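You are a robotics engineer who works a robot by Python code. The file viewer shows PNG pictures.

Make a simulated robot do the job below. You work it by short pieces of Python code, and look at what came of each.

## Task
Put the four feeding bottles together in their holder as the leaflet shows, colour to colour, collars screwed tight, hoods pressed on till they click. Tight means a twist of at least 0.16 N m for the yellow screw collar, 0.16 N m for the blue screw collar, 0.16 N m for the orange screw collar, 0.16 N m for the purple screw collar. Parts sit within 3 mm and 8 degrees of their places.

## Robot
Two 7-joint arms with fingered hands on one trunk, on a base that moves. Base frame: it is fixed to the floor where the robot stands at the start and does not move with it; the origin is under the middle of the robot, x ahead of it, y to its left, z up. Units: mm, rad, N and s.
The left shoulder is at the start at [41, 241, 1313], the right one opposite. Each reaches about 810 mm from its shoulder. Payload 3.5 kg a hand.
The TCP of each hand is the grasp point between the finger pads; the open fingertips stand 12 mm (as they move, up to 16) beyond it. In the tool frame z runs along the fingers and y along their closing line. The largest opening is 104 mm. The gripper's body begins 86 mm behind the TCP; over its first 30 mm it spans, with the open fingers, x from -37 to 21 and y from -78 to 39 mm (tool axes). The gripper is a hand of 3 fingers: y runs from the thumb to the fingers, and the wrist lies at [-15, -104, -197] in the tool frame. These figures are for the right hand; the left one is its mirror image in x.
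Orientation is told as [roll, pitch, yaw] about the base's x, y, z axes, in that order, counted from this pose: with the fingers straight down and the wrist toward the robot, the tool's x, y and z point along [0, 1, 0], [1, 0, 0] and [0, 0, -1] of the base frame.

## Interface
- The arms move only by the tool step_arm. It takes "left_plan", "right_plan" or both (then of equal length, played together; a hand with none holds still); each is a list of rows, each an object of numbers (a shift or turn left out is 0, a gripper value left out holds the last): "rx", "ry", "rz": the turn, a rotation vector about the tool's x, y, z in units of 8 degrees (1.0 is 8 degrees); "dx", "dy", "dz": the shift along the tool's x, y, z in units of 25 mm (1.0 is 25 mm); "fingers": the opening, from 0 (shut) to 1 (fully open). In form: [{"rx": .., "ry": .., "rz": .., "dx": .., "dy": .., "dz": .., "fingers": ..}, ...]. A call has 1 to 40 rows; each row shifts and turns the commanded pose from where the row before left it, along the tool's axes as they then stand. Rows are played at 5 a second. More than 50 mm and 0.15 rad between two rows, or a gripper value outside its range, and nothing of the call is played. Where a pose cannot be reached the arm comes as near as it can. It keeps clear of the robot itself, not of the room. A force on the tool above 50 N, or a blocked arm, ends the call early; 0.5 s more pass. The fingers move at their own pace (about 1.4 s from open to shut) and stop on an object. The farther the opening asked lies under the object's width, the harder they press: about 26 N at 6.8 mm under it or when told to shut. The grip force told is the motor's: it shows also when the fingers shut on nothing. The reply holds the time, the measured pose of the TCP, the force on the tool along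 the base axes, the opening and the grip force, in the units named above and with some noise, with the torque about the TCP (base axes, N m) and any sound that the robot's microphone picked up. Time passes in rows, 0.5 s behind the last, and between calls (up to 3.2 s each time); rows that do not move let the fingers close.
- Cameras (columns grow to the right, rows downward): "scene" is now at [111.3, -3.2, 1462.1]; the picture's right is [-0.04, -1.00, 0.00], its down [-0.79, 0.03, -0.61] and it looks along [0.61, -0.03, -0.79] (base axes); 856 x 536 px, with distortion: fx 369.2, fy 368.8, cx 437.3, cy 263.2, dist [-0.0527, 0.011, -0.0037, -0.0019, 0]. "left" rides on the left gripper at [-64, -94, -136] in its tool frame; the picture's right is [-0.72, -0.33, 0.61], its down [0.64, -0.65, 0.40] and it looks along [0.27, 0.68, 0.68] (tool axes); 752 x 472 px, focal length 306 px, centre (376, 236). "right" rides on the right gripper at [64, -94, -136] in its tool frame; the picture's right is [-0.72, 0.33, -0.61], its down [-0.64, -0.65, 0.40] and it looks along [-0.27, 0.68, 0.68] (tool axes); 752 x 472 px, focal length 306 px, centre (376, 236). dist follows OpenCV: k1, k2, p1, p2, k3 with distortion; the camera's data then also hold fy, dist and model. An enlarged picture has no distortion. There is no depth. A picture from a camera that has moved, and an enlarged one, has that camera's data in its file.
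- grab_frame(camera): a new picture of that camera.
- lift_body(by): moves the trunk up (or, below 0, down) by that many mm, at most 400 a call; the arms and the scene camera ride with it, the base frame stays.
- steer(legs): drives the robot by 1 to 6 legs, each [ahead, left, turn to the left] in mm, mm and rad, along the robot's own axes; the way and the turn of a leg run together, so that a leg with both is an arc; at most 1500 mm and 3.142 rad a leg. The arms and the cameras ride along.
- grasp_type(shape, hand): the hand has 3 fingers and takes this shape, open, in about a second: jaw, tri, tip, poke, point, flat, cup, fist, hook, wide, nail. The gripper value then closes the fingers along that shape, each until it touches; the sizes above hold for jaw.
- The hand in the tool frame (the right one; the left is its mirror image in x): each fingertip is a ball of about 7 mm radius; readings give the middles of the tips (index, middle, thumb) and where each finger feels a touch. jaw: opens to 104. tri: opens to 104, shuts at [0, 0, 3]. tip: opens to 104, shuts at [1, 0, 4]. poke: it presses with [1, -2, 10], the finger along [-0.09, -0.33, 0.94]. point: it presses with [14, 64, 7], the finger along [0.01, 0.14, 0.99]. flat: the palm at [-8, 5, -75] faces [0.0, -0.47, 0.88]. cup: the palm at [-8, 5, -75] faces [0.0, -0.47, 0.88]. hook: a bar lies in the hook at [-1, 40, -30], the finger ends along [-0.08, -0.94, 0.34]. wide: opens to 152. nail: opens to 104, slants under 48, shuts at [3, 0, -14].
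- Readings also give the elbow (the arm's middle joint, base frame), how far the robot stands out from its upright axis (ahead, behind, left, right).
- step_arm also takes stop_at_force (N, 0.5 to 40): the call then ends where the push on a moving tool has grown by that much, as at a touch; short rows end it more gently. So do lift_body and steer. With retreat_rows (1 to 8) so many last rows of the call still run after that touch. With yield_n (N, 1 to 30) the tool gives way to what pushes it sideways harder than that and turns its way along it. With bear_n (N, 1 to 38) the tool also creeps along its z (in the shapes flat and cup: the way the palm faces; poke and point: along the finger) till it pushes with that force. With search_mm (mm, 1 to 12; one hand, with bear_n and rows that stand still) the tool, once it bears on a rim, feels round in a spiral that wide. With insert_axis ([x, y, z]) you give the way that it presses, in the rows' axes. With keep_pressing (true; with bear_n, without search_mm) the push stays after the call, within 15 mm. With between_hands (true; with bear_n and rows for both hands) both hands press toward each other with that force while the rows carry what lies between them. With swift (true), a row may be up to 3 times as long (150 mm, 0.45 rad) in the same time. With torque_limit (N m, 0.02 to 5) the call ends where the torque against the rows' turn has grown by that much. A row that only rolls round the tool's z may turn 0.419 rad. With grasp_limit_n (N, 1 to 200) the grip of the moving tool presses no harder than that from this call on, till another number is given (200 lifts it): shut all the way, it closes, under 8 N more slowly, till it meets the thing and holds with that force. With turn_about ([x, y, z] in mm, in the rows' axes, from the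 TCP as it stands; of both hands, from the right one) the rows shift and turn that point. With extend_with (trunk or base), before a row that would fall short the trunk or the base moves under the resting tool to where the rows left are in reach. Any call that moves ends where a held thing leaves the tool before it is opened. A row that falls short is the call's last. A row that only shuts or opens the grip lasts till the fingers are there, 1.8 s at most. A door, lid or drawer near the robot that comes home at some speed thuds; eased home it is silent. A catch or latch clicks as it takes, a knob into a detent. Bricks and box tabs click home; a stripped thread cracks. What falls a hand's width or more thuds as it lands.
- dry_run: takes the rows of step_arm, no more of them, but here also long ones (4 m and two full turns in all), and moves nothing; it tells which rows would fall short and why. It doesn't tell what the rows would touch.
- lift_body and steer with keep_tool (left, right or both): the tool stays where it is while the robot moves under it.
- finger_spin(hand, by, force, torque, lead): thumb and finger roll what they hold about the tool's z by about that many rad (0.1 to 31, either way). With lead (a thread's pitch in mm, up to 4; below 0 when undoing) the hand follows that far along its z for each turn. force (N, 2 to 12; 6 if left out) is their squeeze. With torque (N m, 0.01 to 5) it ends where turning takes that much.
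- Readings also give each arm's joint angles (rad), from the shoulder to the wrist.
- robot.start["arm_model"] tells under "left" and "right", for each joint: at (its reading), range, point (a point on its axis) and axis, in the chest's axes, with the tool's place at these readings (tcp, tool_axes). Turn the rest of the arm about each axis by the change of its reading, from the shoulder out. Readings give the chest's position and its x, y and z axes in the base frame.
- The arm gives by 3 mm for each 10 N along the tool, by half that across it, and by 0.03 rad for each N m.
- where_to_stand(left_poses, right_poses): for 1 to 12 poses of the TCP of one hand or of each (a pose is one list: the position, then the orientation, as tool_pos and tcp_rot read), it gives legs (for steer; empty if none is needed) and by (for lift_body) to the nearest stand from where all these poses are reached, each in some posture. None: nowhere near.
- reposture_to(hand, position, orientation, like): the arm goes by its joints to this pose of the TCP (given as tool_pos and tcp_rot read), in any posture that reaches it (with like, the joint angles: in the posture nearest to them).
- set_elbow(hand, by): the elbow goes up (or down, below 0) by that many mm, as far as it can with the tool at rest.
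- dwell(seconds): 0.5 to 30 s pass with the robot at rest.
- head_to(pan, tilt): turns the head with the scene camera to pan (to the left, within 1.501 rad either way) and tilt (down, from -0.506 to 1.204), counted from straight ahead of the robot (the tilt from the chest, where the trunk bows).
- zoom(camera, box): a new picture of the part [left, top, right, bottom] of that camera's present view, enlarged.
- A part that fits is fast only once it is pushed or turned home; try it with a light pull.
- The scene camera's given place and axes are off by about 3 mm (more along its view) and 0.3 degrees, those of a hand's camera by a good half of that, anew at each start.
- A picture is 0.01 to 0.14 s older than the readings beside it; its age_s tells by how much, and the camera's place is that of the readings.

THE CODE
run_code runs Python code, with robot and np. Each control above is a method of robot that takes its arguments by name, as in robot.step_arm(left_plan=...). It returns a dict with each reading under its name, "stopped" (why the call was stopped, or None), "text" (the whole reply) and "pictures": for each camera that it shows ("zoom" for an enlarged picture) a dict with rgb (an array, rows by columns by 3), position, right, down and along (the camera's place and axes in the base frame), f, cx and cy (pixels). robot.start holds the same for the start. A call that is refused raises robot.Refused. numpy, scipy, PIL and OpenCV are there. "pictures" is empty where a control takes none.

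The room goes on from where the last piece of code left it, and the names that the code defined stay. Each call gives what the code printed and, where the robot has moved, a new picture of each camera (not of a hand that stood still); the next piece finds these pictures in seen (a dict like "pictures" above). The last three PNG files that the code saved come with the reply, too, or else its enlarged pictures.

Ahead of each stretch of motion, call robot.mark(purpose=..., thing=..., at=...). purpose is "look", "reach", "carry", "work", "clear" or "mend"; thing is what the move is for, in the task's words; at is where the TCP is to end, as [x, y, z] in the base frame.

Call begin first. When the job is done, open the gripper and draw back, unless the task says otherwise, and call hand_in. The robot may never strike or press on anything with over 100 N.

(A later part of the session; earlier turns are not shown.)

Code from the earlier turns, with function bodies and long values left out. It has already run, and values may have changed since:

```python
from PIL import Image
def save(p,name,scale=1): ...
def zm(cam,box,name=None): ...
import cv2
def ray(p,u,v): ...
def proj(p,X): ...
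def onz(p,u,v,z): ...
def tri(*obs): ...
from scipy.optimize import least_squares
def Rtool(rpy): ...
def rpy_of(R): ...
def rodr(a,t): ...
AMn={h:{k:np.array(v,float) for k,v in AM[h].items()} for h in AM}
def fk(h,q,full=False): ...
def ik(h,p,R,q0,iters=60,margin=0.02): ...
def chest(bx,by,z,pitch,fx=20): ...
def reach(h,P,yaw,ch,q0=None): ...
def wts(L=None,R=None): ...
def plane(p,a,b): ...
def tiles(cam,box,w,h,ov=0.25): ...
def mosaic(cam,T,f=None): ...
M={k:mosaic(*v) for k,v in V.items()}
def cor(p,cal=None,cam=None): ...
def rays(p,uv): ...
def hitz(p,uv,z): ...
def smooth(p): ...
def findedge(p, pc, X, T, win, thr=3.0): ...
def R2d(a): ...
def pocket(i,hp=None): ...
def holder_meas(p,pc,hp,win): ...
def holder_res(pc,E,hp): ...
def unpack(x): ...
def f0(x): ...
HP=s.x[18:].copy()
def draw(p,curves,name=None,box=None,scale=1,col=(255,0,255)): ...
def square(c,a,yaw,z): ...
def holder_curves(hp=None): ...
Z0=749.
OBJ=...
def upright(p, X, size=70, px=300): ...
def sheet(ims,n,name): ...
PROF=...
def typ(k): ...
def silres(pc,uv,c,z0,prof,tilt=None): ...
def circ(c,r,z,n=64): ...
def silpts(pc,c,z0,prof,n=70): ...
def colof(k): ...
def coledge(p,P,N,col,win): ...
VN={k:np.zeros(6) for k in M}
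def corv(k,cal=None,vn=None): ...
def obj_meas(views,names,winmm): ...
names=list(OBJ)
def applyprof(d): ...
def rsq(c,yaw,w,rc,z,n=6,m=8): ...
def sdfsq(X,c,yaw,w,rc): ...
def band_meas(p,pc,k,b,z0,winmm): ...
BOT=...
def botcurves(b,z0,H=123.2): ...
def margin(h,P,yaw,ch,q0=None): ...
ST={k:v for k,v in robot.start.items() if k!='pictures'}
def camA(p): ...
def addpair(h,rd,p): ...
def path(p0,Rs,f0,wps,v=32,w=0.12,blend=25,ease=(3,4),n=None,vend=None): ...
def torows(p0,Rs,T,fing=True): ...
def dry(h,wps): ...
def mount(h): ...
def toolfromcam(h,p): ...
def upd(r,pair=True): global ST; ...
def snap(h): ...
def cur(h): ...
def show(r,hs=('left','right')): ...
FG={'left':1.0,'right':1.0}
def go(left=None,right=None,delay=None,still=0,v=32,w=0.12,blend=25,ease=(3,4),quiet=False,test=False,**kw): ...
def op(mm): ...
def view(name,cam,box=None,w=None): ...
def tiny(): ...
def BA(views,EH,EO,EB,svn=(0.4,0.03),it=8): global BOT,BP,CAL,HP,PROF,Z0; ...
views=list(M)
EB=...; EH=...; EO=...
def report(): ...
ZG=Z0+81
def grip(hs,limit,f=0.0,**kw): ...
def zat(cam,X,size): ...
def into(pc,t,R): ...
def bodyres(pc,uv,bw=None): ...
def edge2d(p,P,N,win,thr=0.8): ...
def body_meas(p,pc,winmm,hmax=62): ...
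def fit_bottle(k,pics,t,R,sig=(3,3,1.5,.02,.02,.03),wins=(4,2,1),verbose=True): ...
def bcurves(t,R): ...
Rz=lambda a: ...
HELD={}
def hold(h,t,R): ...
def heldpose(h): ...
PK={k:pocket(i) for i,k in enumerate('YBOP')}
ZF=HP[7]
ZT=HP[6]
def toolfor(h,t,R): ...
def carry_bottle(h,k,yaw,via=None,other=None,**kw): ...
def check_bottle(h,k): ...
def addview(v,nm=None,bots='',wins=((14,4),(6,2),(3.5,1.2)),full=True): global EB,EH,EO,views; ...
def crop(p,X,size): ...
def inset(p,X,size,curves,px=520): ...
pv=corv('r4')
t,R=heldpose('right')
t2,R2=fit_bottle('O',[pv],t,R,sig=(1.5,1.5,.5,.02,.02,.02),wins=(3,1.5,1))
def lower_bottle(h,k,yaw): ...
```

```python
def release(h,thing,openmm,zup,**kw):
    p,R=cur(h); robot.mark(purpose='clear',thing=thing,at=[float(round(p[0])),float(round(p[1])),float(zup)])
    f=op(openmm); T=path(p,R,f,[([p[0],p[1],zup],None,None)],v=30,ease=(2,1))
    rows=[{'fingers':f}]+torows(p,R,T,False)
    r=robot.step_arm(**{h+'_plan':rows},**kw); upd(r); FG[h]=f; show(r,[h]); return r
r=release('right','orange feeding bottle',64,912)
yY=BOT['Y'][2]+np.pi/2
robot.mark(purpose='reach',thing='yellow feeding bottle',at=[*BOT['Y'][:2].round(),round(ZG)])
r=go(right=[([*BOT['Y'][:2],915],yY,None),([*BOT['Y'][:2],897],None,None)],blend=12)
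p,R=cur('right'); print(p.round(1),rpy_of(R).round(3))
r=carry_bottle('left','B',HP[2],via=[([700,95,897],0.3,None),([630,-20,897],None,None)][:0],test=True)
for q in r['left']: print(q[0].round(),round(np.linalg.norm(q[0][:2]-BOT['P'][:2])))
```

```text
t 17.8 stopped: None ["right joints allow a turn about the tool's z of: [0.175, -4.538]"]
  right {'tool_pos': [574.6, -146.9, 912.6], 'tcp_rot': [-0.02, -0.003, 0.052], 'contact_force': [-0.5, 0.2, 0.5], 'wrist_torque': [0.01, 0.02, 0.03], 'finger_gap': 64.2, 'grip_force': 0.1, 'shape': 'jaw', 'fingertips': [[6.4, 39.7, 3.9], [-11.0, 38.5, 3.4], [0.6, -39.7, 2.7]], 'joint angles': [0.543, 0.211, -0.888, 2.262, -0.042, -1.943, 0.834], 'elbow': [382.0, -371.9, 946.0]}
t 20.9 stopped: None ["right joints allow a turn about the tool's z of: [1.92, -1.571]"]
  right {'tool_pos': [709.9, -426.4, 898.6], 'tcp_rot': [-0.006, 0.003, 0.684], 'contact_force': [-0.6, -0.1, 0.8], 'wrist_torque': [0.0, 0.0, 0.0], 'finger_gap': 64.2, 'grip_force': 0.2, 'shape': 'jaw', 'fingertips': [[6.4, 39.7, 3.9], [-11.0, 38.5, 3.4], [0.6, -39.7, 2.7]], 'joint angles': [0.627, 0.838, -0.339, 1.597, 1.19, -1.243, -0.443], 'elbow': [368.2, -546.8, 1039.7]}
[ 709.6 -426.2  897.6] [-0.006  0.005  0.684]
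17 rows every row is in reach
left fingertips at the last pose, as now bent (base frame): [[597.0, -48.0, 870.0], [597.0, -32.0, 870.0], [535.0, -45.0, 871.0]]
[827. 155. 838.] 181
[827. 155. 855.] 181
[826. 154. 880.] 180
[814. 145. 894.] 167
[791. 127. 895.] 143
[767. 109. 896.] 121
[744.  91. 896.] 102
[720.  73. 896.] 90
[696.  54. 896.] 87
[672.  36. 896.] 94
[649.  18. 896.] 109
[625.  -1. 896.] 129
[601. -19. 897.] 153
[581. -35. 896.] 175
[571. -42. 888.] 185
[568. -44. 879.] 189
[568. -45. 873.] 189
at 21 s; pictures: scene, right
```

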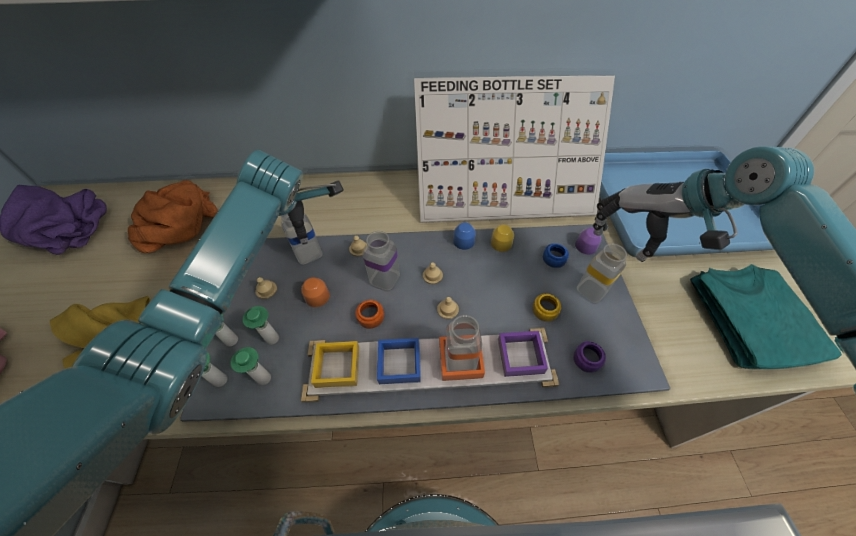

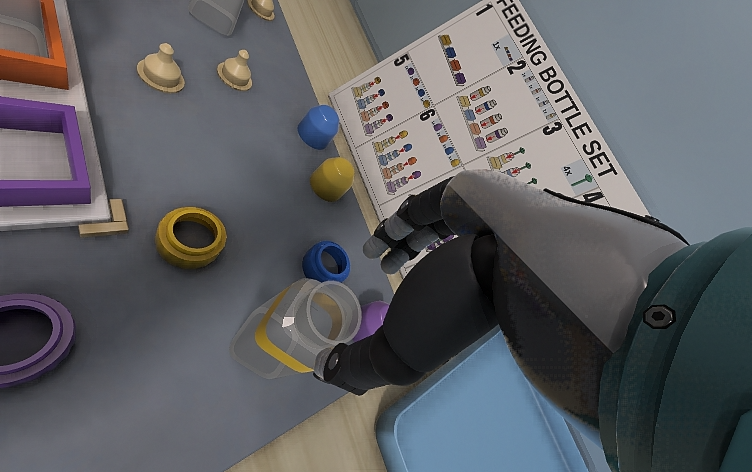

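```python
view('r5','right'); addview('r5',full=False)
for k in 'Y':
    E=band_meas(M['r5'],corv('r5'),k,BOT[k],Z0,2); EB['r5',k]=E
r=carry_bottle('left','B',HP[2])
view('l6','left'); addview('l6')
report()
PK={k:pocket(i) for i,k in enumerate('YBOP')}; ZF=HP[7]; ZT=HP[6]
pv=corv('l6'); t,R=heldpose('left')
t2,R2=fit_bottle('B',[pv],t,R,sig=(1.5,1.5,.5,.02,.02,.02),wins=(3,1.5,1)); hold('left',t2,R2); print((t2[:2]-PK['B']).round(2))
Image.fromarray(inset(pv,t2+[0,0,40],160,bcurves(t2,R2)+holder_curves())).save('a.png')
```

```text
r5 [ 0.65  0.2  -0.32  0.14  0.07  0.04] 38 ['teatB', 'teatC', 'teatD', 'colY', 'colB', 'hoodB', 'hoodY'] 0.16
t 24.7 stopped: None ["left joints allow a turn about the tool's z of: [4.538, -0.349]"]
  left {'tool_pos': [566.6, -44.0, 873.5], 'tcp_rot': [-0.005, 0.004, 0.03], 'contact_force': [-0.6, 0.2, -0.1], 'wrist_torque': [0.03, -0.01, 0.02], 'finger_gap': 45.2, 'grip_force': 14.5, 'shape': 'jaw', 'fingertips': [[-6.2, 28.9, 3.5], [10.8, 29.6, 3.8], [0.6, -32.6, 2.9]], 'touch': [[-5.0, 25.3, 4.0], [10.3, 25.3, 3.6], [0.7, -27.1, 3.0]], 'joint angles': [0.454, 0.201, -0.93, 2.187, -0.147, -1.85, 0.927], 'elbow': [355.0, 188.2, 935.0]}
l6 [ 0.35 -0.29 -0.16 -0.05  0.06  0.03] 119 ['teatC', 'teatD', 'colY', 'hoodB', 'hoodY'] 0.08
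med 0.088 step 0.028 HP [564.714, 60.238, 0.02, 104.987, 34.734, 27.013, 784.117, 760.421] Z0 748.76 sd [0.61, 0.74, 0.97, 0.03, 0.03, 0.04, 0.73, 0.57, 0.86, 0.03, 0.03, 0.03, 0.72, 0.56, 0.85, 0.03, 0.03, 0.03, 0.47, 0.43, 0.0, 0.03, 0.04, 0.05, 1.06, 1.07, 1.07]
{'scene': [0.38, -1.43, -2.89, -0.09, 0.36, -0.22], 'left': [3.06, 0.02, -0.06, -0.05, 0.07, -0.11], 'right': [0.05, -0.62, -4.48, 0.07, 0.26, 0.14]}
{'s0': [0.03, 0.19, -0.1, 0.01, 0.0, -0.0], 'l0': [-0.13, 0.43, 0.3, 0.01, -0.04, -0.01], 'r0': [0.44, 0.47, 0.26, -0.0, 0.01, -0.01], 's1': [-0.05, -0.05, -0.02, -0.0, 0.0, -0.01], 'l1': [-0.25, 0.27, -0.02, -0.02, -0.01, -0.02], 'r1': [-0.47, 0.55, -0.09, -0.06, -0.03, 0.02], 'l2': [0.51, -0.33, -0.49, 0.02, 0.04, 0.0], 'r2': [-0.72, 0.34, -0.28, -0.05, -0.02, 0.03], 's2': [0.04, -0.09, 0.11, -0.0, -0.0, 0.0], 'l3': [-0.25, -0.29, 0.27, 0.01, -0.01, 0.0], 'r3': [0.07, -0.61, -0.12, 0.01, 0.01, -0.0], 's3': [-0.01, -0.09, -0.03, -0.01, 0.0, 0.0], 'r4': [0.06, -0.57, 0.52, 0.05, 0.01, -0.05], 'r5': [0.63, -0.24, -0.43, 0.05, 0.03, 0.02], 'l6': [0.42, -0.08, -0.06, -0.02, 0.03, 0.02]}
{'teatA': [734.9, 224.6], 'teatB': [835.8, 48.4], 'teatC': [758.6, -108.3], 'teatD': [677.5, -134.6], 'colO': [667.2, 12.2], 'colY': [667.7, -322.6], 'colP': [564.0, -376.7], 'colB': [792.9, -370.1], 'hoodO': [715.9, 120.1], 'hoodB': [848.6, -180.3], 'hoodY': [839.6, -262.3], 'hoodP': [823.8, -449.4], 'ventFR': [627.2, 189.1], 'ventFL': [625.6, 264.1], 'ventNR': [552.2, 187.6], 'ventNL': [550.6, 262.6]}
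{'P': [753.811, -11.059, -0.444], 'O': [718.215, -241.143, -0.444], 'B': [825.934, 155.038, 0.512], 'Y': [708.211, -427.29, -0.885]} [26.07 12.16 65.68 85.54]
teat [[20.2, 0.0], [20.2, 2.5], [15.0, 2.5], [15.0, 13.9], [7.6, 23.6], [4.9, 29.0], [5.7, 35.6], [3.0, 39.5]]
col [[25.2, 0.0], [25.2, 19.2], [21.2, 19.3], [21.2, 23.6], [20.0, 25.1]]
hood [[24.0, 0.0], [22.6, 30.8], [14.6, 44.4]]
vent [[20.2, 79.4], [20.2, 81.9], [10.5, 81.9], [10.5, 89.9], [9.3, 91.4]]
B d [-0.56  -1.219 -0.086  0.004 -0.005  0.007] n [(32, 51)] med 0.11 sd [0.25  0.178 0.466 0.003 0.004 0.009]
left held: base [565.5 -43.5 792.7] [ 0.0053 -0.0052  0.0295] in tool [-0.3 -1.3 80.7]
[-1.36  1.18]
at 25 s; pictures: scene, left, a.png
```

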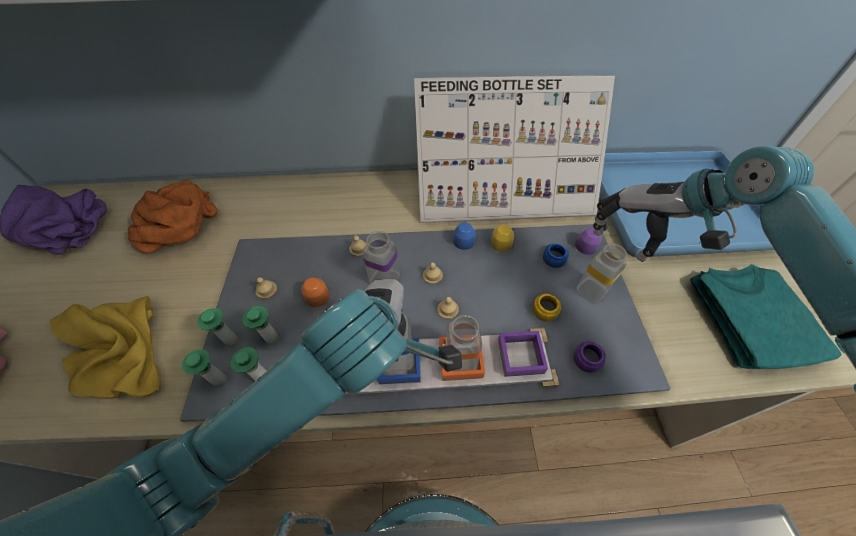

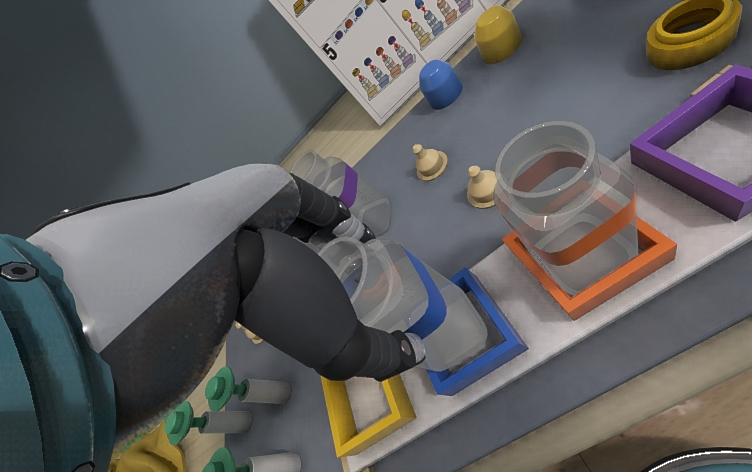

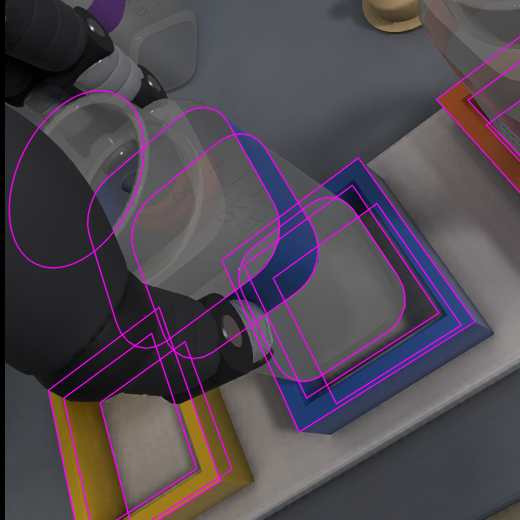

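```python
r=lower_bottle('left','B',HP[2])
t,R=heldpose('left')
if t[2]<ZF+2:
    r=release('left','blue feeding bottle',64,912)
    robot.mark(purpose='reach',thing='purple feeding bottle and yellow feeding bottle',at=[*BOT['P'][:2].round(),round(ZG)])
    r=go(left=[([*BOT['P'][:2],915],BOT['P'][2],None),([*BOT['P'][:2],ZG],None,None)],right=[([*BOT['Y'][:2],885],yY,None),([*BOT['Y'][:2],ZG],None,None)],delay={'right':7},blend=15,v=28,ease=(3,5))
    for h,k in (('left','P'),('right','Y')): p,R=cur(h); print(h,(p-np.r_[BOT[k][:2],ZG]).round(1),rpy_of(R).round(4))
tiny()
```

```text
t 27.1 stopped: stopped in row 8 (left hand): the force on the tool changed by as much as was asked; the commanded pose now lies on the row's line, as far along as the tool got ["left joints allow a turn about the tool's z of: [4.538, -0.524]", "stopped in row 8 (left hand): the force on the tool changed by as much as was asked; the commanded pose now lies on the row's line, as far along as the tool got"]
  left {'tool_pos': [568.5, -45.8, 841.9], 'tcp_rot': [-0.015, 0.005, 0.021], 'contact_force': [0.2, 0.2, 0.5], 'wrist_torque': [0.01, 0.03, 0.04], 'finger_gap': 45.3, 'grip_force': 14.1, 'shape': 'jaw', 'fingertips': [[-6.2, 28.9, 3.5], [10.8, 29.6, 3.8], [0.6, -32.6, 2.9]], 'touch': [[-4.9, 25.1, 4.1], [10.7, 24.6, 4.2], [0.6, -26.8, 2.9]], 'joint angles': [0.405, 0.229, -0.941, 2.119, -0.162, -1.726, 0.951], 'elbow': [344.6, 195.5, 926.9]}
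bottom at [568.3 -46.6 761. ] [ 1.5 -1.8] floor 760.420641521254
t 29.4 stopped: None ["left joints allow a turn about the tool's z of: [4.538, 0.0]"]
  left {'tool_pos': [568.5, -45.3, 912.3], 'tcp_rot': [-0.015, 0.005, 0.021], 'contact_force': [-0.2, 0.3, 0.9], 'wrist_torque': [0.04, -0.01, -0.01], 'finger_gap': 62.6, 'grip_force': 0.1, 'shape': 'jaw', 'fingertips': [[-6.4, 38.6, 3.8], [11.0, 38.8, 4.2], [-0.3, -40.5, 3.3]], 'joint angles': [0.508, 0.147, -0.881, 2.246, -0.115, -1.969, 0.866], 'elbow': [373.9, 174.0, 940.6]}
t 32.6 stopped: None ["left joints allow a turn about the tool's z of: [1.222, -1.745]", "right joints allow a turn about the tool's z of: [3.316, -1.222]"]
  left {'tool_pos': [754.8, -11.8, 829.2], 'tcp_rot': [0.001, 0.002, -0.452], 'contact_force': [0.0, -0.5, 0.3], 'wrist_torque': [-0.02, -0.01, -0.01], 'finger_gap': 62.6, 'grip_force': 0.1, 'shape': 'jaw', 'fingertips': [[-6.4, 38.6, 3.8], [11.0, 38.8, 4.2], [-0.3, -40.5, 3.3]], 'joint angles': [0.764, 0.236, -0.702, 1.436, 0.445, -1.173, 0.211], 'elbow': [438.9, 201.3, 985.3]}
  right {'tool_pos': [708.1, -427.3, 831.1], 'tcp_rot': [-0.001, -0.001, 0.683], 'contact_force': [-0.1, -0.5, 0.0], 'wrist_torque': [-0.03, -0.03, -0.05], 'finger_gap': 64.2, 'grip_force': 0.0, 'shape': 'jaw', 'fingertips': [[6.4, 39.7, 3.9], [-11.0, 38.5, 3.4], [0.6, -39.7, 2.7]], 'joint angles': [0.545, 0.778, -0.36, 1.475, 1.171, -1.105, -0.562], 'elbow': [360.3, -539.4, 1018.0]}
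left [ 0.7 -0.9 -0.2] [ 0.003   0.0011 -0.4509]
right [-1.  -1.3  2.6] [-4.000e-04 -1.100e-03  6.823e-01]
at 33 s; pictures: scene, right, left, t.png
```

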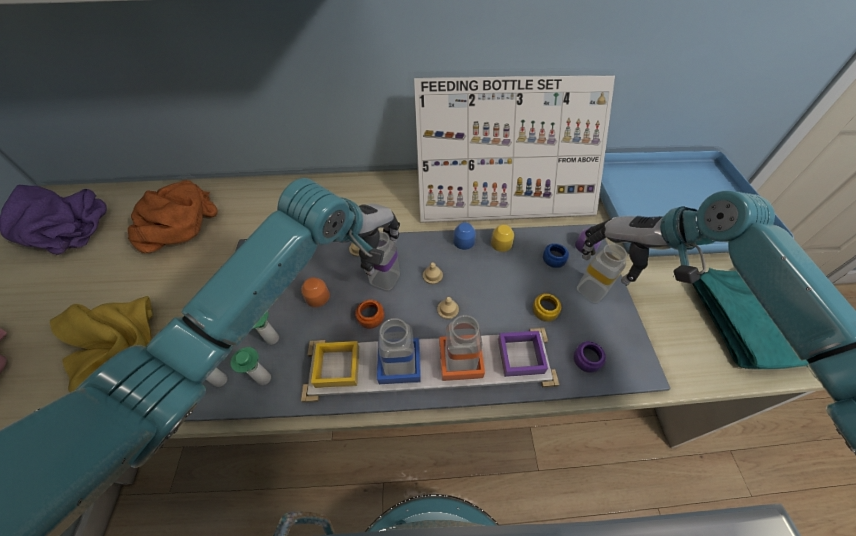

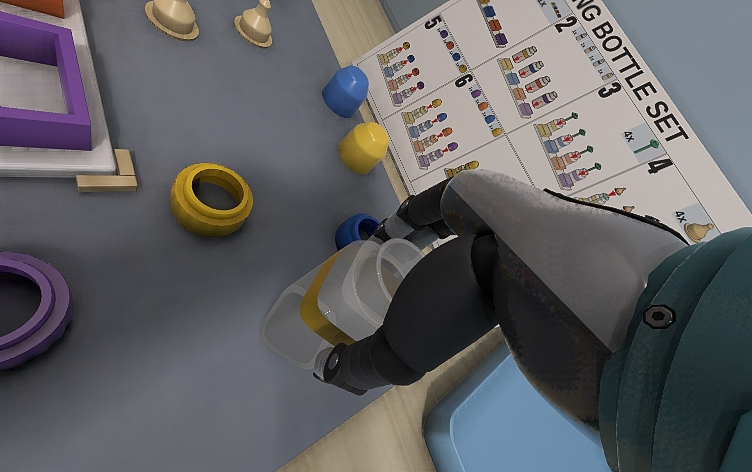

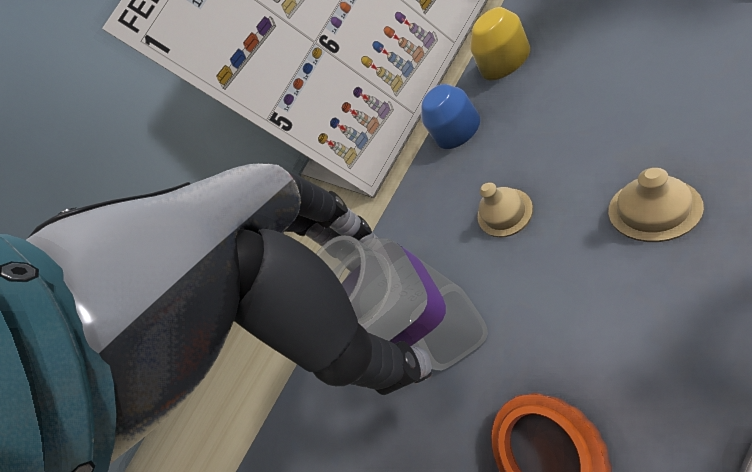

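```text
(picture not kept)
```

```python
r=grip(['left','right'],14)
ims=[]
for h,k in (('left','P'),('right','Y')):
    t0=np.r_[BOT[k][:2],Z0]; a=zat(h,t0+[0,0,70],130); b=zat('scene',t0+[0,0,50],130)
    t2,R2=fit_bottle(k,[a,b],t0,Rz(BOT[k][2] if k=='P' else yY),sig=(3,3,.5,.01,.01,.03),wins=(6,4,2,1)); hold(h,t2,R2); ims.append(draw(a,bcurves(t2,R2)))
sheet(ims,2,'a.png')
```

```text
t 34.1 stopped: None ["left joints allow a turn about the tool's z of: [1.222, -1.745]", "right joints allow a turn about the tool's z of: [3.316, -1.222]"]
  left {'tool_pos': [754.9, -11.9, 829.3], 'tcp_rot': [-0.001, 0.002, -0.45], 'contact_force': [-0.5, -0.1, 0.1], 'mean force': [-0.04, 0.16, 0.04], 'wrist_torque': [-0.02, 0.02, -0.01], 'finger_gap': 45.6, 'grip_force': 13.8, 'shape': 'jaw', 'fingertips': [[-7.1, 29.5, 4.7], [10.7, 29.7, 4.0], [0.6, -32.1, 2.8]], 'touch': [[-6.9, 24.6, 4.3], [10.9, 25.7, 4.2], [0.2, -26.8, 2.5]], 'joint angles': [0.764, 0.236, -0.702, 1.436, 0.443, -1.173, 0.213], 'elbow': [438.9, 201.3, 985.3]}
  right {'tool_pos': [708.1, -427.5, 831.1], 'tcp_rot': [-0.001, -0.001, 0.683], 'contact_force': [-0.3, 0.8, -0.3], 'mean force': [0.1, 0.05, 0.05], 'wrist_torque': [0.03, -0.01, 0.01], 'finger_gap': 46.6, 'grip_force': 13.9, 'shape': 'jaw', 'fingertips': [[5.7, 29.6, 3.9], [-10.8, 30.1, 3.9], [-0.2, -32.2, 3.5]], 'touch': [[6.2, 25.4, 4.7], [-10.8, 25.3, 4.3], [0.2, -27.4, 3.1]], 'joint angles': [0.545, 0.778, -0.36, 1.475, 1.171, -1.105, -0.562], 'elbow': [360.3, -539.4, 1018.0]}
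P d [ 0.009 -0.223  0.274  0.002 -0.002 -0.   ] n [(33, 62), (33, 72)] med 0.23 sd [0.254 0.148 0.41  0.003 0.003 0.008]
left held: base [753.8 -11.3 749. ] [ 0.0023 -0.0011 -0.4439] in tool [ 0.1 -1.  80.7]
Y d [-0.861 -0.816 -0.34   0.008 -0.003 -0.   ] n [(33, 41), (34, 71)] med 0.14 sd [0.164 0.14  0.201 0.002 0.003 0.006]
right held: base [ 707.3 -428.1  748.4] [ 0.0047 -0.0074  0.6832] in tool [ 0.6  0.5 84. ]
at 34 s; pictures: scene, right, left, a.png
```

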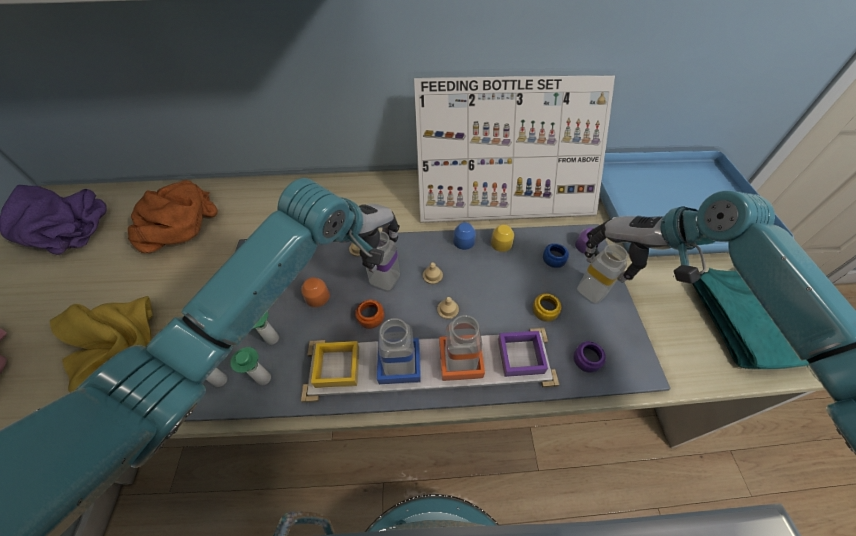

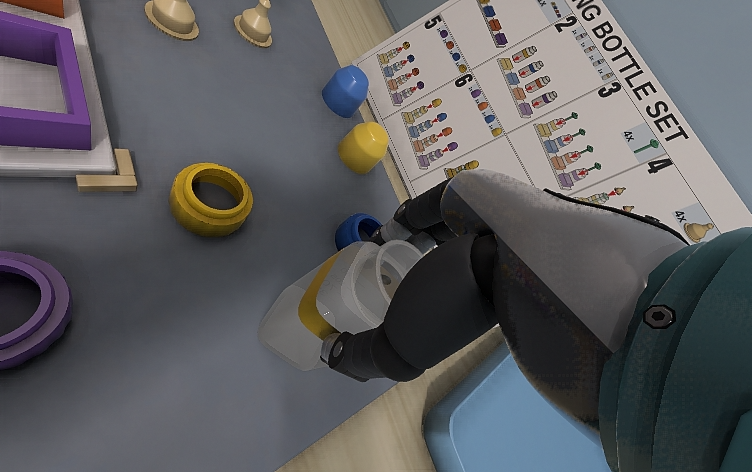

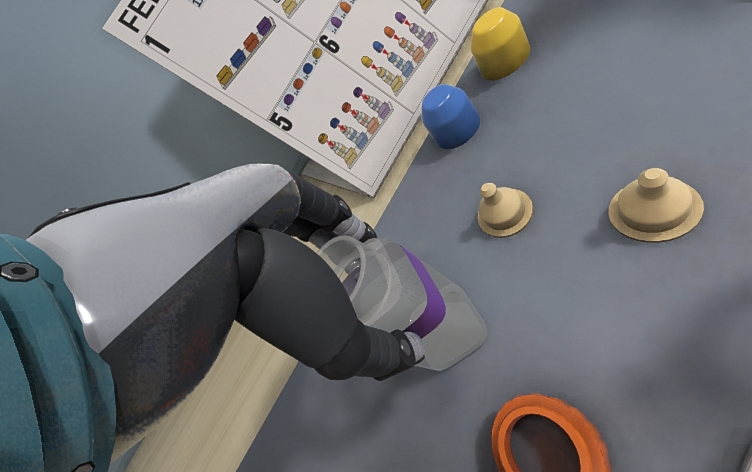

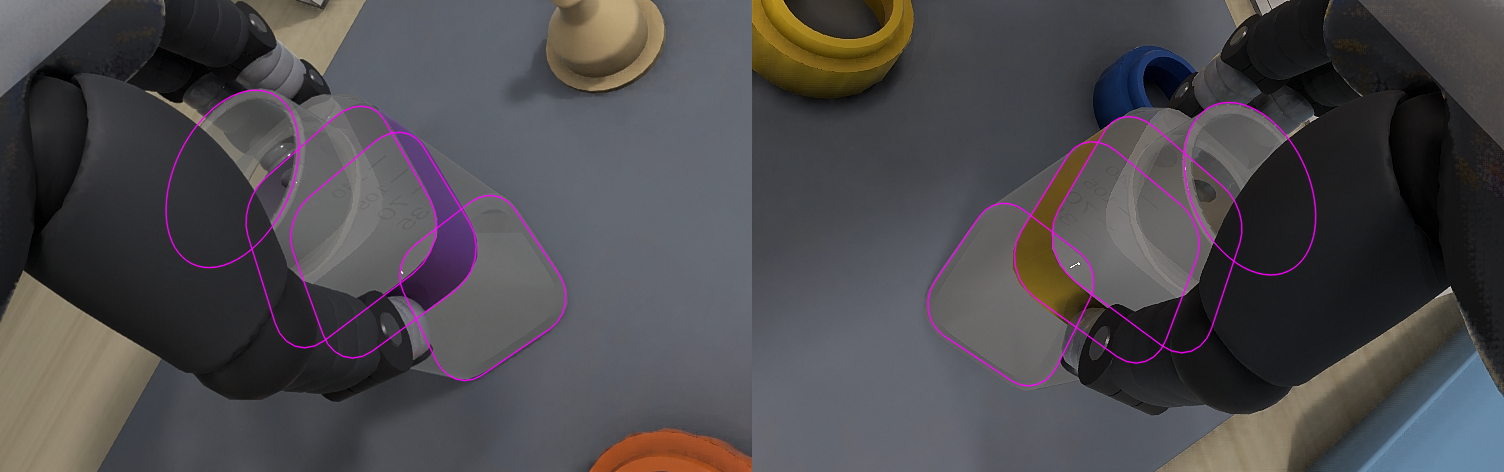

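```python
def carry_bottle(h,k,yaw,via=None,other=None,**kw):
    t,R=heldpose(h); p,Rt=cur(h)
    pe,Re=toolfor(h,[*PK[k],ZT+7],Rz(yaw))
    robot.mark(purpose='carry',thing={'O':'orange','B':'blue','P':'purple','Y':'yellow'}[k]+' feeding bottle',at=toolfor(h,[*PK[k],ZF],Rz(yaw))[0].round().tolist())
    w=[(p+[0,0,70],None,None)]+(via or [])+[(pe+[0,0,36],Re,None),(pe,None,None)]
    return go(**{h:w},**(other or {}),blend=18,**kw)
def hovercheck(h,k,name):
    view(name,h); addview(name,full=False); pv=corv(name); t,R=heldpose(h)
    t2,R2=fit_bottle(k,[pv],t,R,sig=(1.5,1.5,.5,.02,.02,.02),wins=(3,1.5,1)); hold(h,t2,R2); print((t2[:2]-PK[k]).round(2))
    Image.fromarray(inset(pv,t2+[0,0,40],160,bcurves(t2,R2)+holder_curves(),400)).save('a.png'); return t2
via=[([665,-232,904],-0.1,None)]
T=carry_bottle('left','P',HP[2],via=via,test=True)
print([round(np.linalg.norm(q[0][:2]-PK['O'])) for q in T['left']])
```

```text
17 rows every row is in reach
left fingertips at the last pose, as now bent (base frame): [[603.0, -261.0, 868.0], [603.0, -243.0, 868.0], [541.0, -255.0, 869.0]]
[231, 231, 231, 218, 192, 169, 148, 132, 122, 120, 123, 112, 104, 104, 105, 105, 105]
at 34 s; pictures: scene
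```

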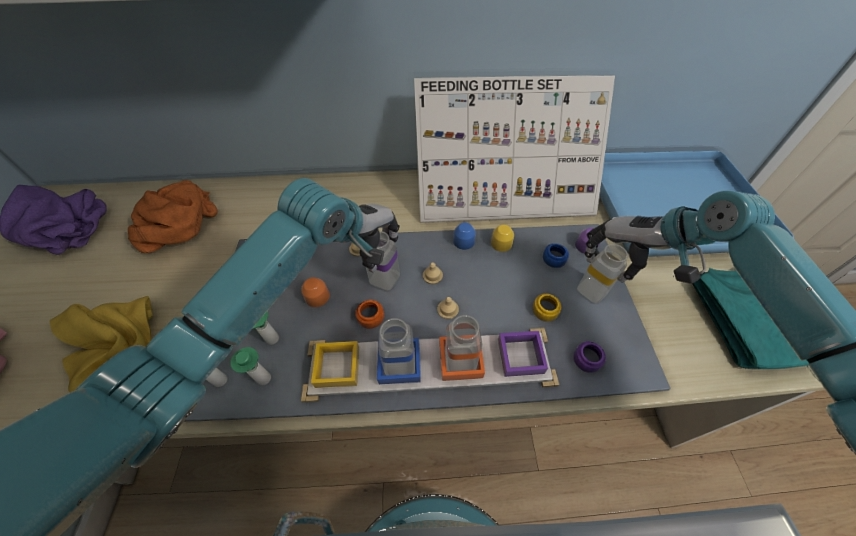

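```python
r=carry_bottle('left','P',HP[2],via=via)
t2=hovercheck('left','P','l7')
if not r['stopped'] and np.linalg.norm(t2[:2]-PK['P'])<3.5: r=lower_bottle('left','P',HP[2])
```

```text
t 37.9 stopped: None ["left joints allow a turn about the tool's z of: [2.443, -0.175]"]
  left {'tool_pos': [573.2, -255.1, 871.7], 'tcp_rot': [0.0, 0.003, 0.014], 'contact_force': [-0.6, -0.6, 0.3], 'wrist_torque': [-0.02, 0.03, 0.02], 'finger_gap': 45.1, 'grip_force': 14.2, 'shape': 'jaw', 'fingertips': [[-6.4, 29.8, 4.1], [10.7, 29.7, 4.0], [0.6, -32.1, 2.8]], 'touch': [[-6.3, 25.9, 3.9], [11.0, 24.6, 4.1], [-0.7, -26.7, 2.5]], 'joint angles': [1.143, -0.283, -1.581, 1.44, 0.387, -1.716, 1.651], 'elbow': [480.0, 36.5, 1065.0]}
l7 [ 0.19 -0.7  -0.51 -0.03 -0.05  0.01] 59 ['colY', 'colP', 'colB', 'hoodB', 'hoodY'] 0.09
P d [ 0.156 -0.011  0.066  0.014  0.004 -0.   ] n [(31, 61)] med 0.1 sd [0.205 0.181 0.465 0.003 0.004 0.009]
left held: base [ 571.1 -254.1  790.3] [0.0114 0.0046 0.021 ] in tool [ 0.1 -0.8 80.6]
[-0.03  0.56]
t 40.2 stopped: stopped in row 7 (left hand): the force on the tool changed by as much as was asked; the commanded pose now lies on the row's line, as far along as the tool got ["left joints allow a turn about the tool's z of: [2.443, -0.349]", "stopped in row 7 (left hand): the force on the tool changed by as much as was asked; the commanded pose now lies on the row's line, as far along as the tool got"]
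  left {'tool_pos': [572.9, -254.7, 841.9], 'tcp_rot': [-0.011, 0.004, 0.013], 'contact_force': [0.1, 0.5, 0.7], 'wrist_torque': [-0.01, 0.0, 0.0], 'finger_gap': 45.1, 'grip_force': 13.9, 'shape': 'jaw', 'fingertips': [[-5.8, 28.9, 4.1], [10.7, 29.7, 4.0], [0.6, -32.1, 2.8]], 'touch': [[-6.5, 24.4, 4.0], [11.5, 24.9, 3.8], [-0.6, -27.5, 3.1]], 'joint angles': [1.093, -0.274, -1.618, 1.393, 0.342, -1.646, 1.665], 'elbow': [476.5, 40.7, 1050.1]}
bottom at [ 572.5 -255.2  761.6] [ 1.3 -0.5] floor 760.420641521254
at 40 s; pictures: scene, left, a.png
```

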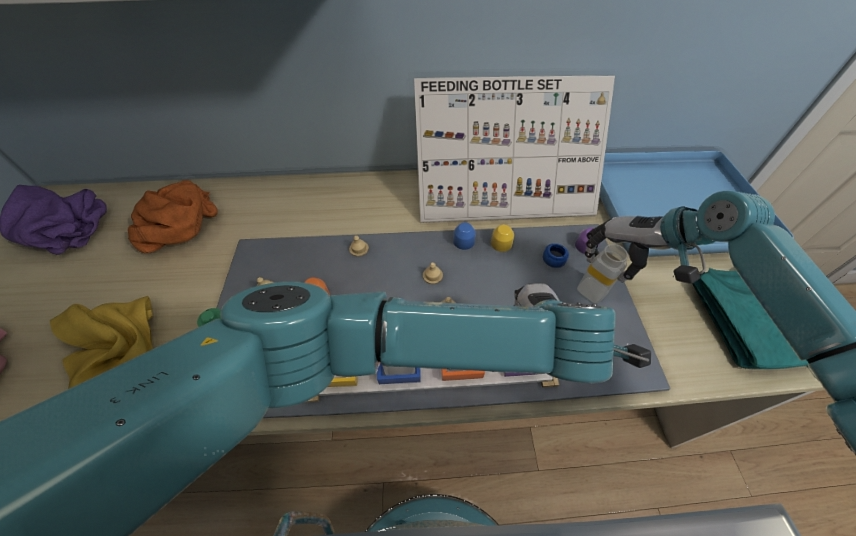

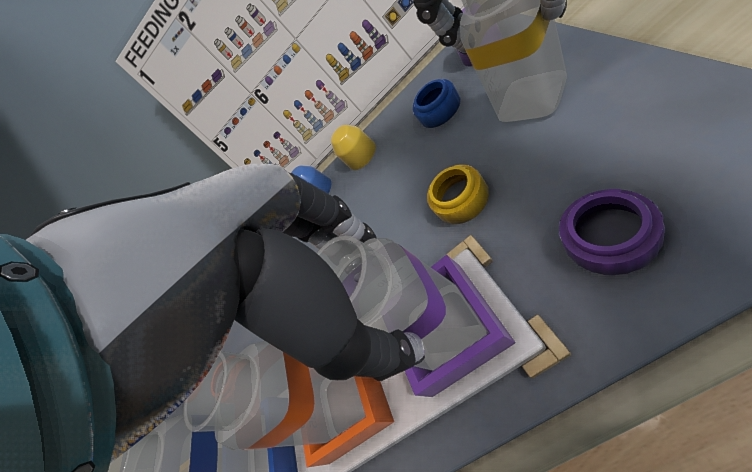

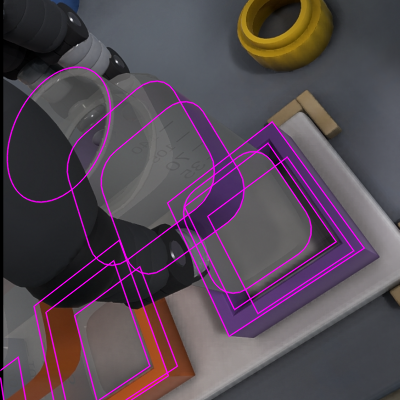

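```python
def chest_now(): return np.array(ST['chest position']),np.array(ST['chest axes']).T
def ikbest(h,P,yaw,ch=None):
    c,Rc=ch or chest_now(); best=None
    for q0 in (ST[h+'_joint angles'],AMn[h]['at'],[.8,.9,-.4,1.8,1.0 if h=='right' else -1.0,-1.4,0]):
        q,e=ik(h,Rc.T@(np.array(P,float)-c),Rc.T@Rtool([0,0,yaw]),q0,iters=40)
        if best is None or e<best[1]: best=(q,e)
        if e<1: break
    return best
ys=[-1.1,-.8,-.5,-.2,0,.3,.6]
print(ys)
for n,P in [(k,[*PK[k],990]) for k in 'YBOP']+[(k,[*OBJ[k],z]) for k in ('ventFL','ventNL','ventFR','ventNR') for z in (843,925)]:
    print(n,P[2],[int(ikbest('left',P,y)[1]) for y in ys])
for y in (-.4,-.8):
    print(y,dry('left',[([*PK['P'],915],0),([*OBJ['ventFL'],900],y),([*OBJ['ventFL'],843],y),([*OBJ['ventFL'],925],y),([*PK['Y'],990],y),([*PK['B'],990],y),([*PK['O'],990],y),([*PK['P'],990],y),([*OBJ['ventNL'],925],y),([*OBJ['ventNL'],843],y),([*OBJ['ventNR'],925],y),([*OBJ['ventNR'],843],y)]))
tiny()
```

```text
[-1.1, -0.8, -0.5, -0.2, 0, 0.3, 0.6]
Y 990 [0, 0, 0, 8, 7, 0, 0]
B 990 [0, 0, 0, 0, 0, 0, 0]
O 990 [0, 0, 0, 0, 0, 0, 0]
P 990 [0, 0, 0, 0, 0, 4, 27]
ventFL 843 [0, 0, 0, 0, 0, 0, 0]
ventFL 925 [0, 0, 0, 0, 0, 0, 0]
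ventNL 843 [0, 0, 0, 0, 0, 0, 0]
ventNL 925 [0, 0, 0, 0, 0, 0, 0]
ventFR 843 [0, 0, 0, 0, 0, 0, 0]
ventFR 925 [0, 0, 0, 0, 0, 0, 0]
ventNR 843 [0, 0, 0, 0, 0, 0, 0]
ventNR 925 [0, 0, 0, 0, 9, 13, 6]
-0.4 every row is in reach
left fingertips at the last pose, as now bent (base frame): [[575.0, 171.0, 837.0], [583.0, 186.0, 837.0], [521.0, 200.0, 838.0]]
-0.8 every row is in reach
left fingertips at the last pose, as now bent (base frame): [[567.0, 163.0, 837.0], [580.0, 174.0, 837.0], [529.0, 211.0, 838.0]]
at 40 s; pictures: scene, t.png
```

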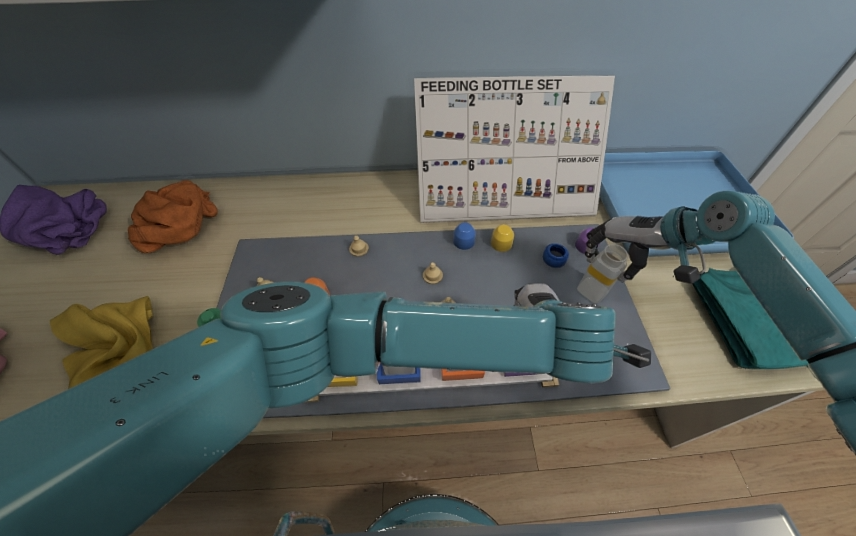

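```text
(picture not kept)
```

```python
r=release('left','purple feeding bottle',64,914)
YV=-0.6; ZV=Z0+81.9+8+4
def tcp_over(h,c,yaw,z,off=(2.0,-0.5)):
    R=Rtool([0,0,yaw]); o=np.array([off[0]*(1 if h=='left' else -1),off[1],0]); return np.r_[c,z]-R@o
pv_=tcp_over('left',OBJ['ventFL'],YV,ZV)
robot.mark(purpose='reach',thing='green vent',at=pv_.round().tolist())
r=go(left=[([600,100,922],-0.45,op(40)),(pv_+[0,0,62],YV,op(32)),(pv_+[0,0,22],None,None)],v=38,blend=20)
via=[([690,-250,906],0.45,None),([662,35,908],0.1,None)]
T=carry_bottle('right','Y',HP[2],via=via,test=True)
print([min(round(np.linalg.norm(q[0][:2]-PK[k])) for k in 'BOP') for q in T['right']])
```

```text
t 42.5 stopped: None ["left joints allow a turn about the tool's z of: [2.618, -0.349]"]
  left {'tool_pos': [572.2, -254.4, 913.5], 'tcp_rot': [-0.011, 0.006, 0.015], 'contact_force': [0.0, -0.1, 0.9], 'wrist_torque': [0.01, -0.03, -0.03], 'finger_gap': 64.2, 'grip_force': 0.1, 'shape': 'jaw', 'fingertips': [[-5.9, 38.9, 4.9], [11.4, 38.9, 4.5], [0.2, -40.1, 3.1]], 'joint angles': [1.241, -0.281, -1.543, 1.517, 0.482, -1.785, 1.67], 'elbow': [495.6, 39.5, 1090.2]}
t 46.5 stopped: None ["left joints allow a turn about the tool's z of: [0.0, 0.0]"]
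  left {'tool_pos': [628.3, 262.0, 863.8], 'tcp_rot': [-0.003, -0.002, -0.596], 'contact_force': [0.0, 0.6, -0.5], 'wrist_torque': [0.0, -0.02, 0.0], 'finger_gap': 31.2, 'grip_force': 0.1, 'shape': 'jaw', 'fingertips': [[-6.0, 23.0, 3.8], [11.1, 22.5, 3.8], [-0.2, -23.1, 3.2]], 'joint angles': [1.216, 1.384, -1.546, 1.878, 1.417, -0.534, -0.11], 'elbow': [318.5, 441.4, 1174.9]}
25 rows every row is in reach
right fingertips at the last pose, as now bent (base frame): [[594.0, 67.0, 869.0], [595.0, 51.0, 869.0], [533.0, 60.0, 870.0]]
[221, 221, 221, 210, 185, 163, 144, 129, 120, 119, 126, 115, 111, 114, 112, 104, 104, 113, 118, 107, 101, 103, 105, 105, 105]
at 47 s; pictures: scene, left
```

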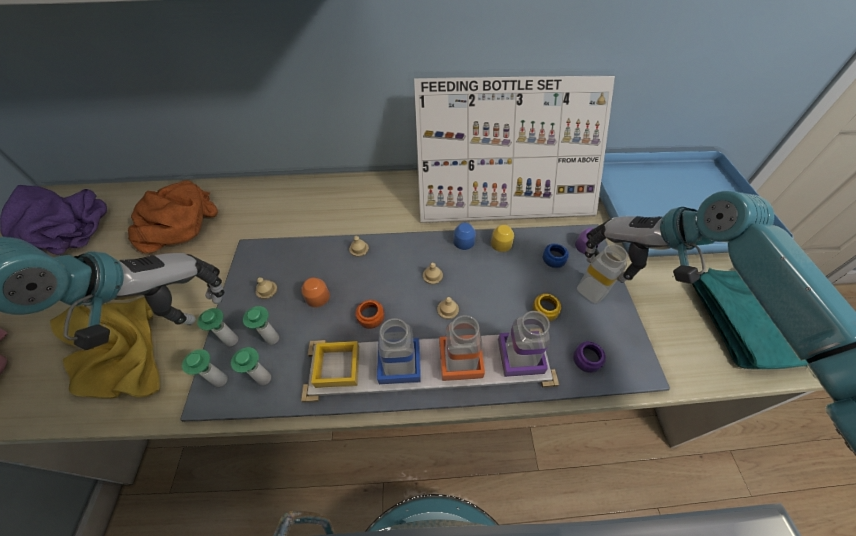

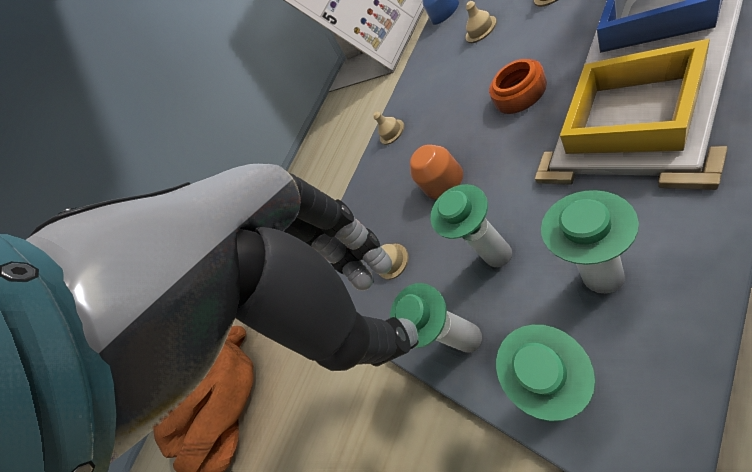

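```python
view('l8','left'); view('s8','scene'); addview('s8',full=False); addview('l8',full=False)
r=carry_bottle('right','Y',HP[2],via=via)
t2=hovercheck('right','Y','r9')
if not r['stopped'] and np.linalg.norm(t2[:2]-PK['Y'])<3.5: r=lower_bottle('right','Y',HP[2])
```

```text
s8 [-0.08 -0.06  0.11 -0.01  0.01  0.  ] 159 ['teatA', 'teatB', 'teatC', 'teatD', 'colO', 'colY', 'colP', 'colB', 'hoodO', 'hoodB', 'hoodY', 'ventFR', 'ventFL', 'ventNR', 'ventNL'] 0.09
l8 [ 0.29  1.08  0.77 -0.03 -0.05  0.04] 60 ['teatA', 'teatB', 'teatC', 'colO', 'hoodO', 'ventFR', 'ventFL', 'ventNR', 'ventNL'] 0.12
t 51.9 stopped: None ["right joints allow a turn about the tool's z of: [0.349, -2.618]"]
  right {'tool_pos': [564.0, 61.3, 873.4], 'tcp_rot': [-0.003, 0.005, 0.024], 'contact_force': [0.5, -0.8, 0.1], 'wrist_torque': [0.02, 0.0, -0.02], 'finger_gap': 44.6, 'grip_force': 14.1, 'shape': 'jaw', 'fingertips': [[6.5, 29.1, 4.0], [-10.8, 30.1, 3.9], [-0.2, -32.2, 3.5]], 'touch': [[6.9, 25.0, 3.8], [-11.1, 25.8, 3.5], [-0.6, -27.0, 3.3]], 'joint angles': [1.115, -0.227, -1.566, 1.541, 0.358, -1.747, 1.613], 'elbow': [482.5, -234.5, 1057.9]}
r9 [ 1.36 -1.13  0.63  0.01  0.02 -0.03] 67 ['teatA', 'teatB', 'hoodO', 'ventFR', 'ventFL', 'ventNR', 'ventNL'] 0.08
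Y d [-0.076 -1.936  0.156 -0.022  0.013 -0.002] n [(30, 61)] med 0.1 sd [0.219 0.171 0.482 0.003 0.004 0.008]
right held: base [562.8  59.5 788.5] [-0.0191  0.013   0.0236] in tool [-1.4  0.4 83.8]
[-1.89 -0.74]
t 53.7 stopped: None ["right joints allow a turn about the tool's z of: [0.349, -2.618]"]
  right {'tool_pos': [565.0, 60.1, 843.0], 'tcp_rot': [0.014, -0.007, 0.016], 'contact_force': [1.2, -0.2, 1.3], 'wrist_torque': [0.0, 0.02, -0.05], 'finger_gap': 44.6, 'grip_force': 14.6, 'shape': 'jaw', 'fingertips': [[5.6, 28.6, 4.3], [-12.4, 29.6, 4.3], [-0.2, -32.2, 3.5]], 'touch': [[6.1, 25.1, 4.0], [-12.4, 24.8, 4.3], [-0.6, -26.7, 3.2]], 'joint angles': [1.063, -0.213, -1.606, 1.497, 0.3, -1.674, 1.641], 'elbow': [476.8, -239.1, 1041.1]}
bottom at [568.1  59.1 759.2] [ 3.4 -1.1] floor 760.420641521254
at 54 s; pictures: scene, right, a.png
```

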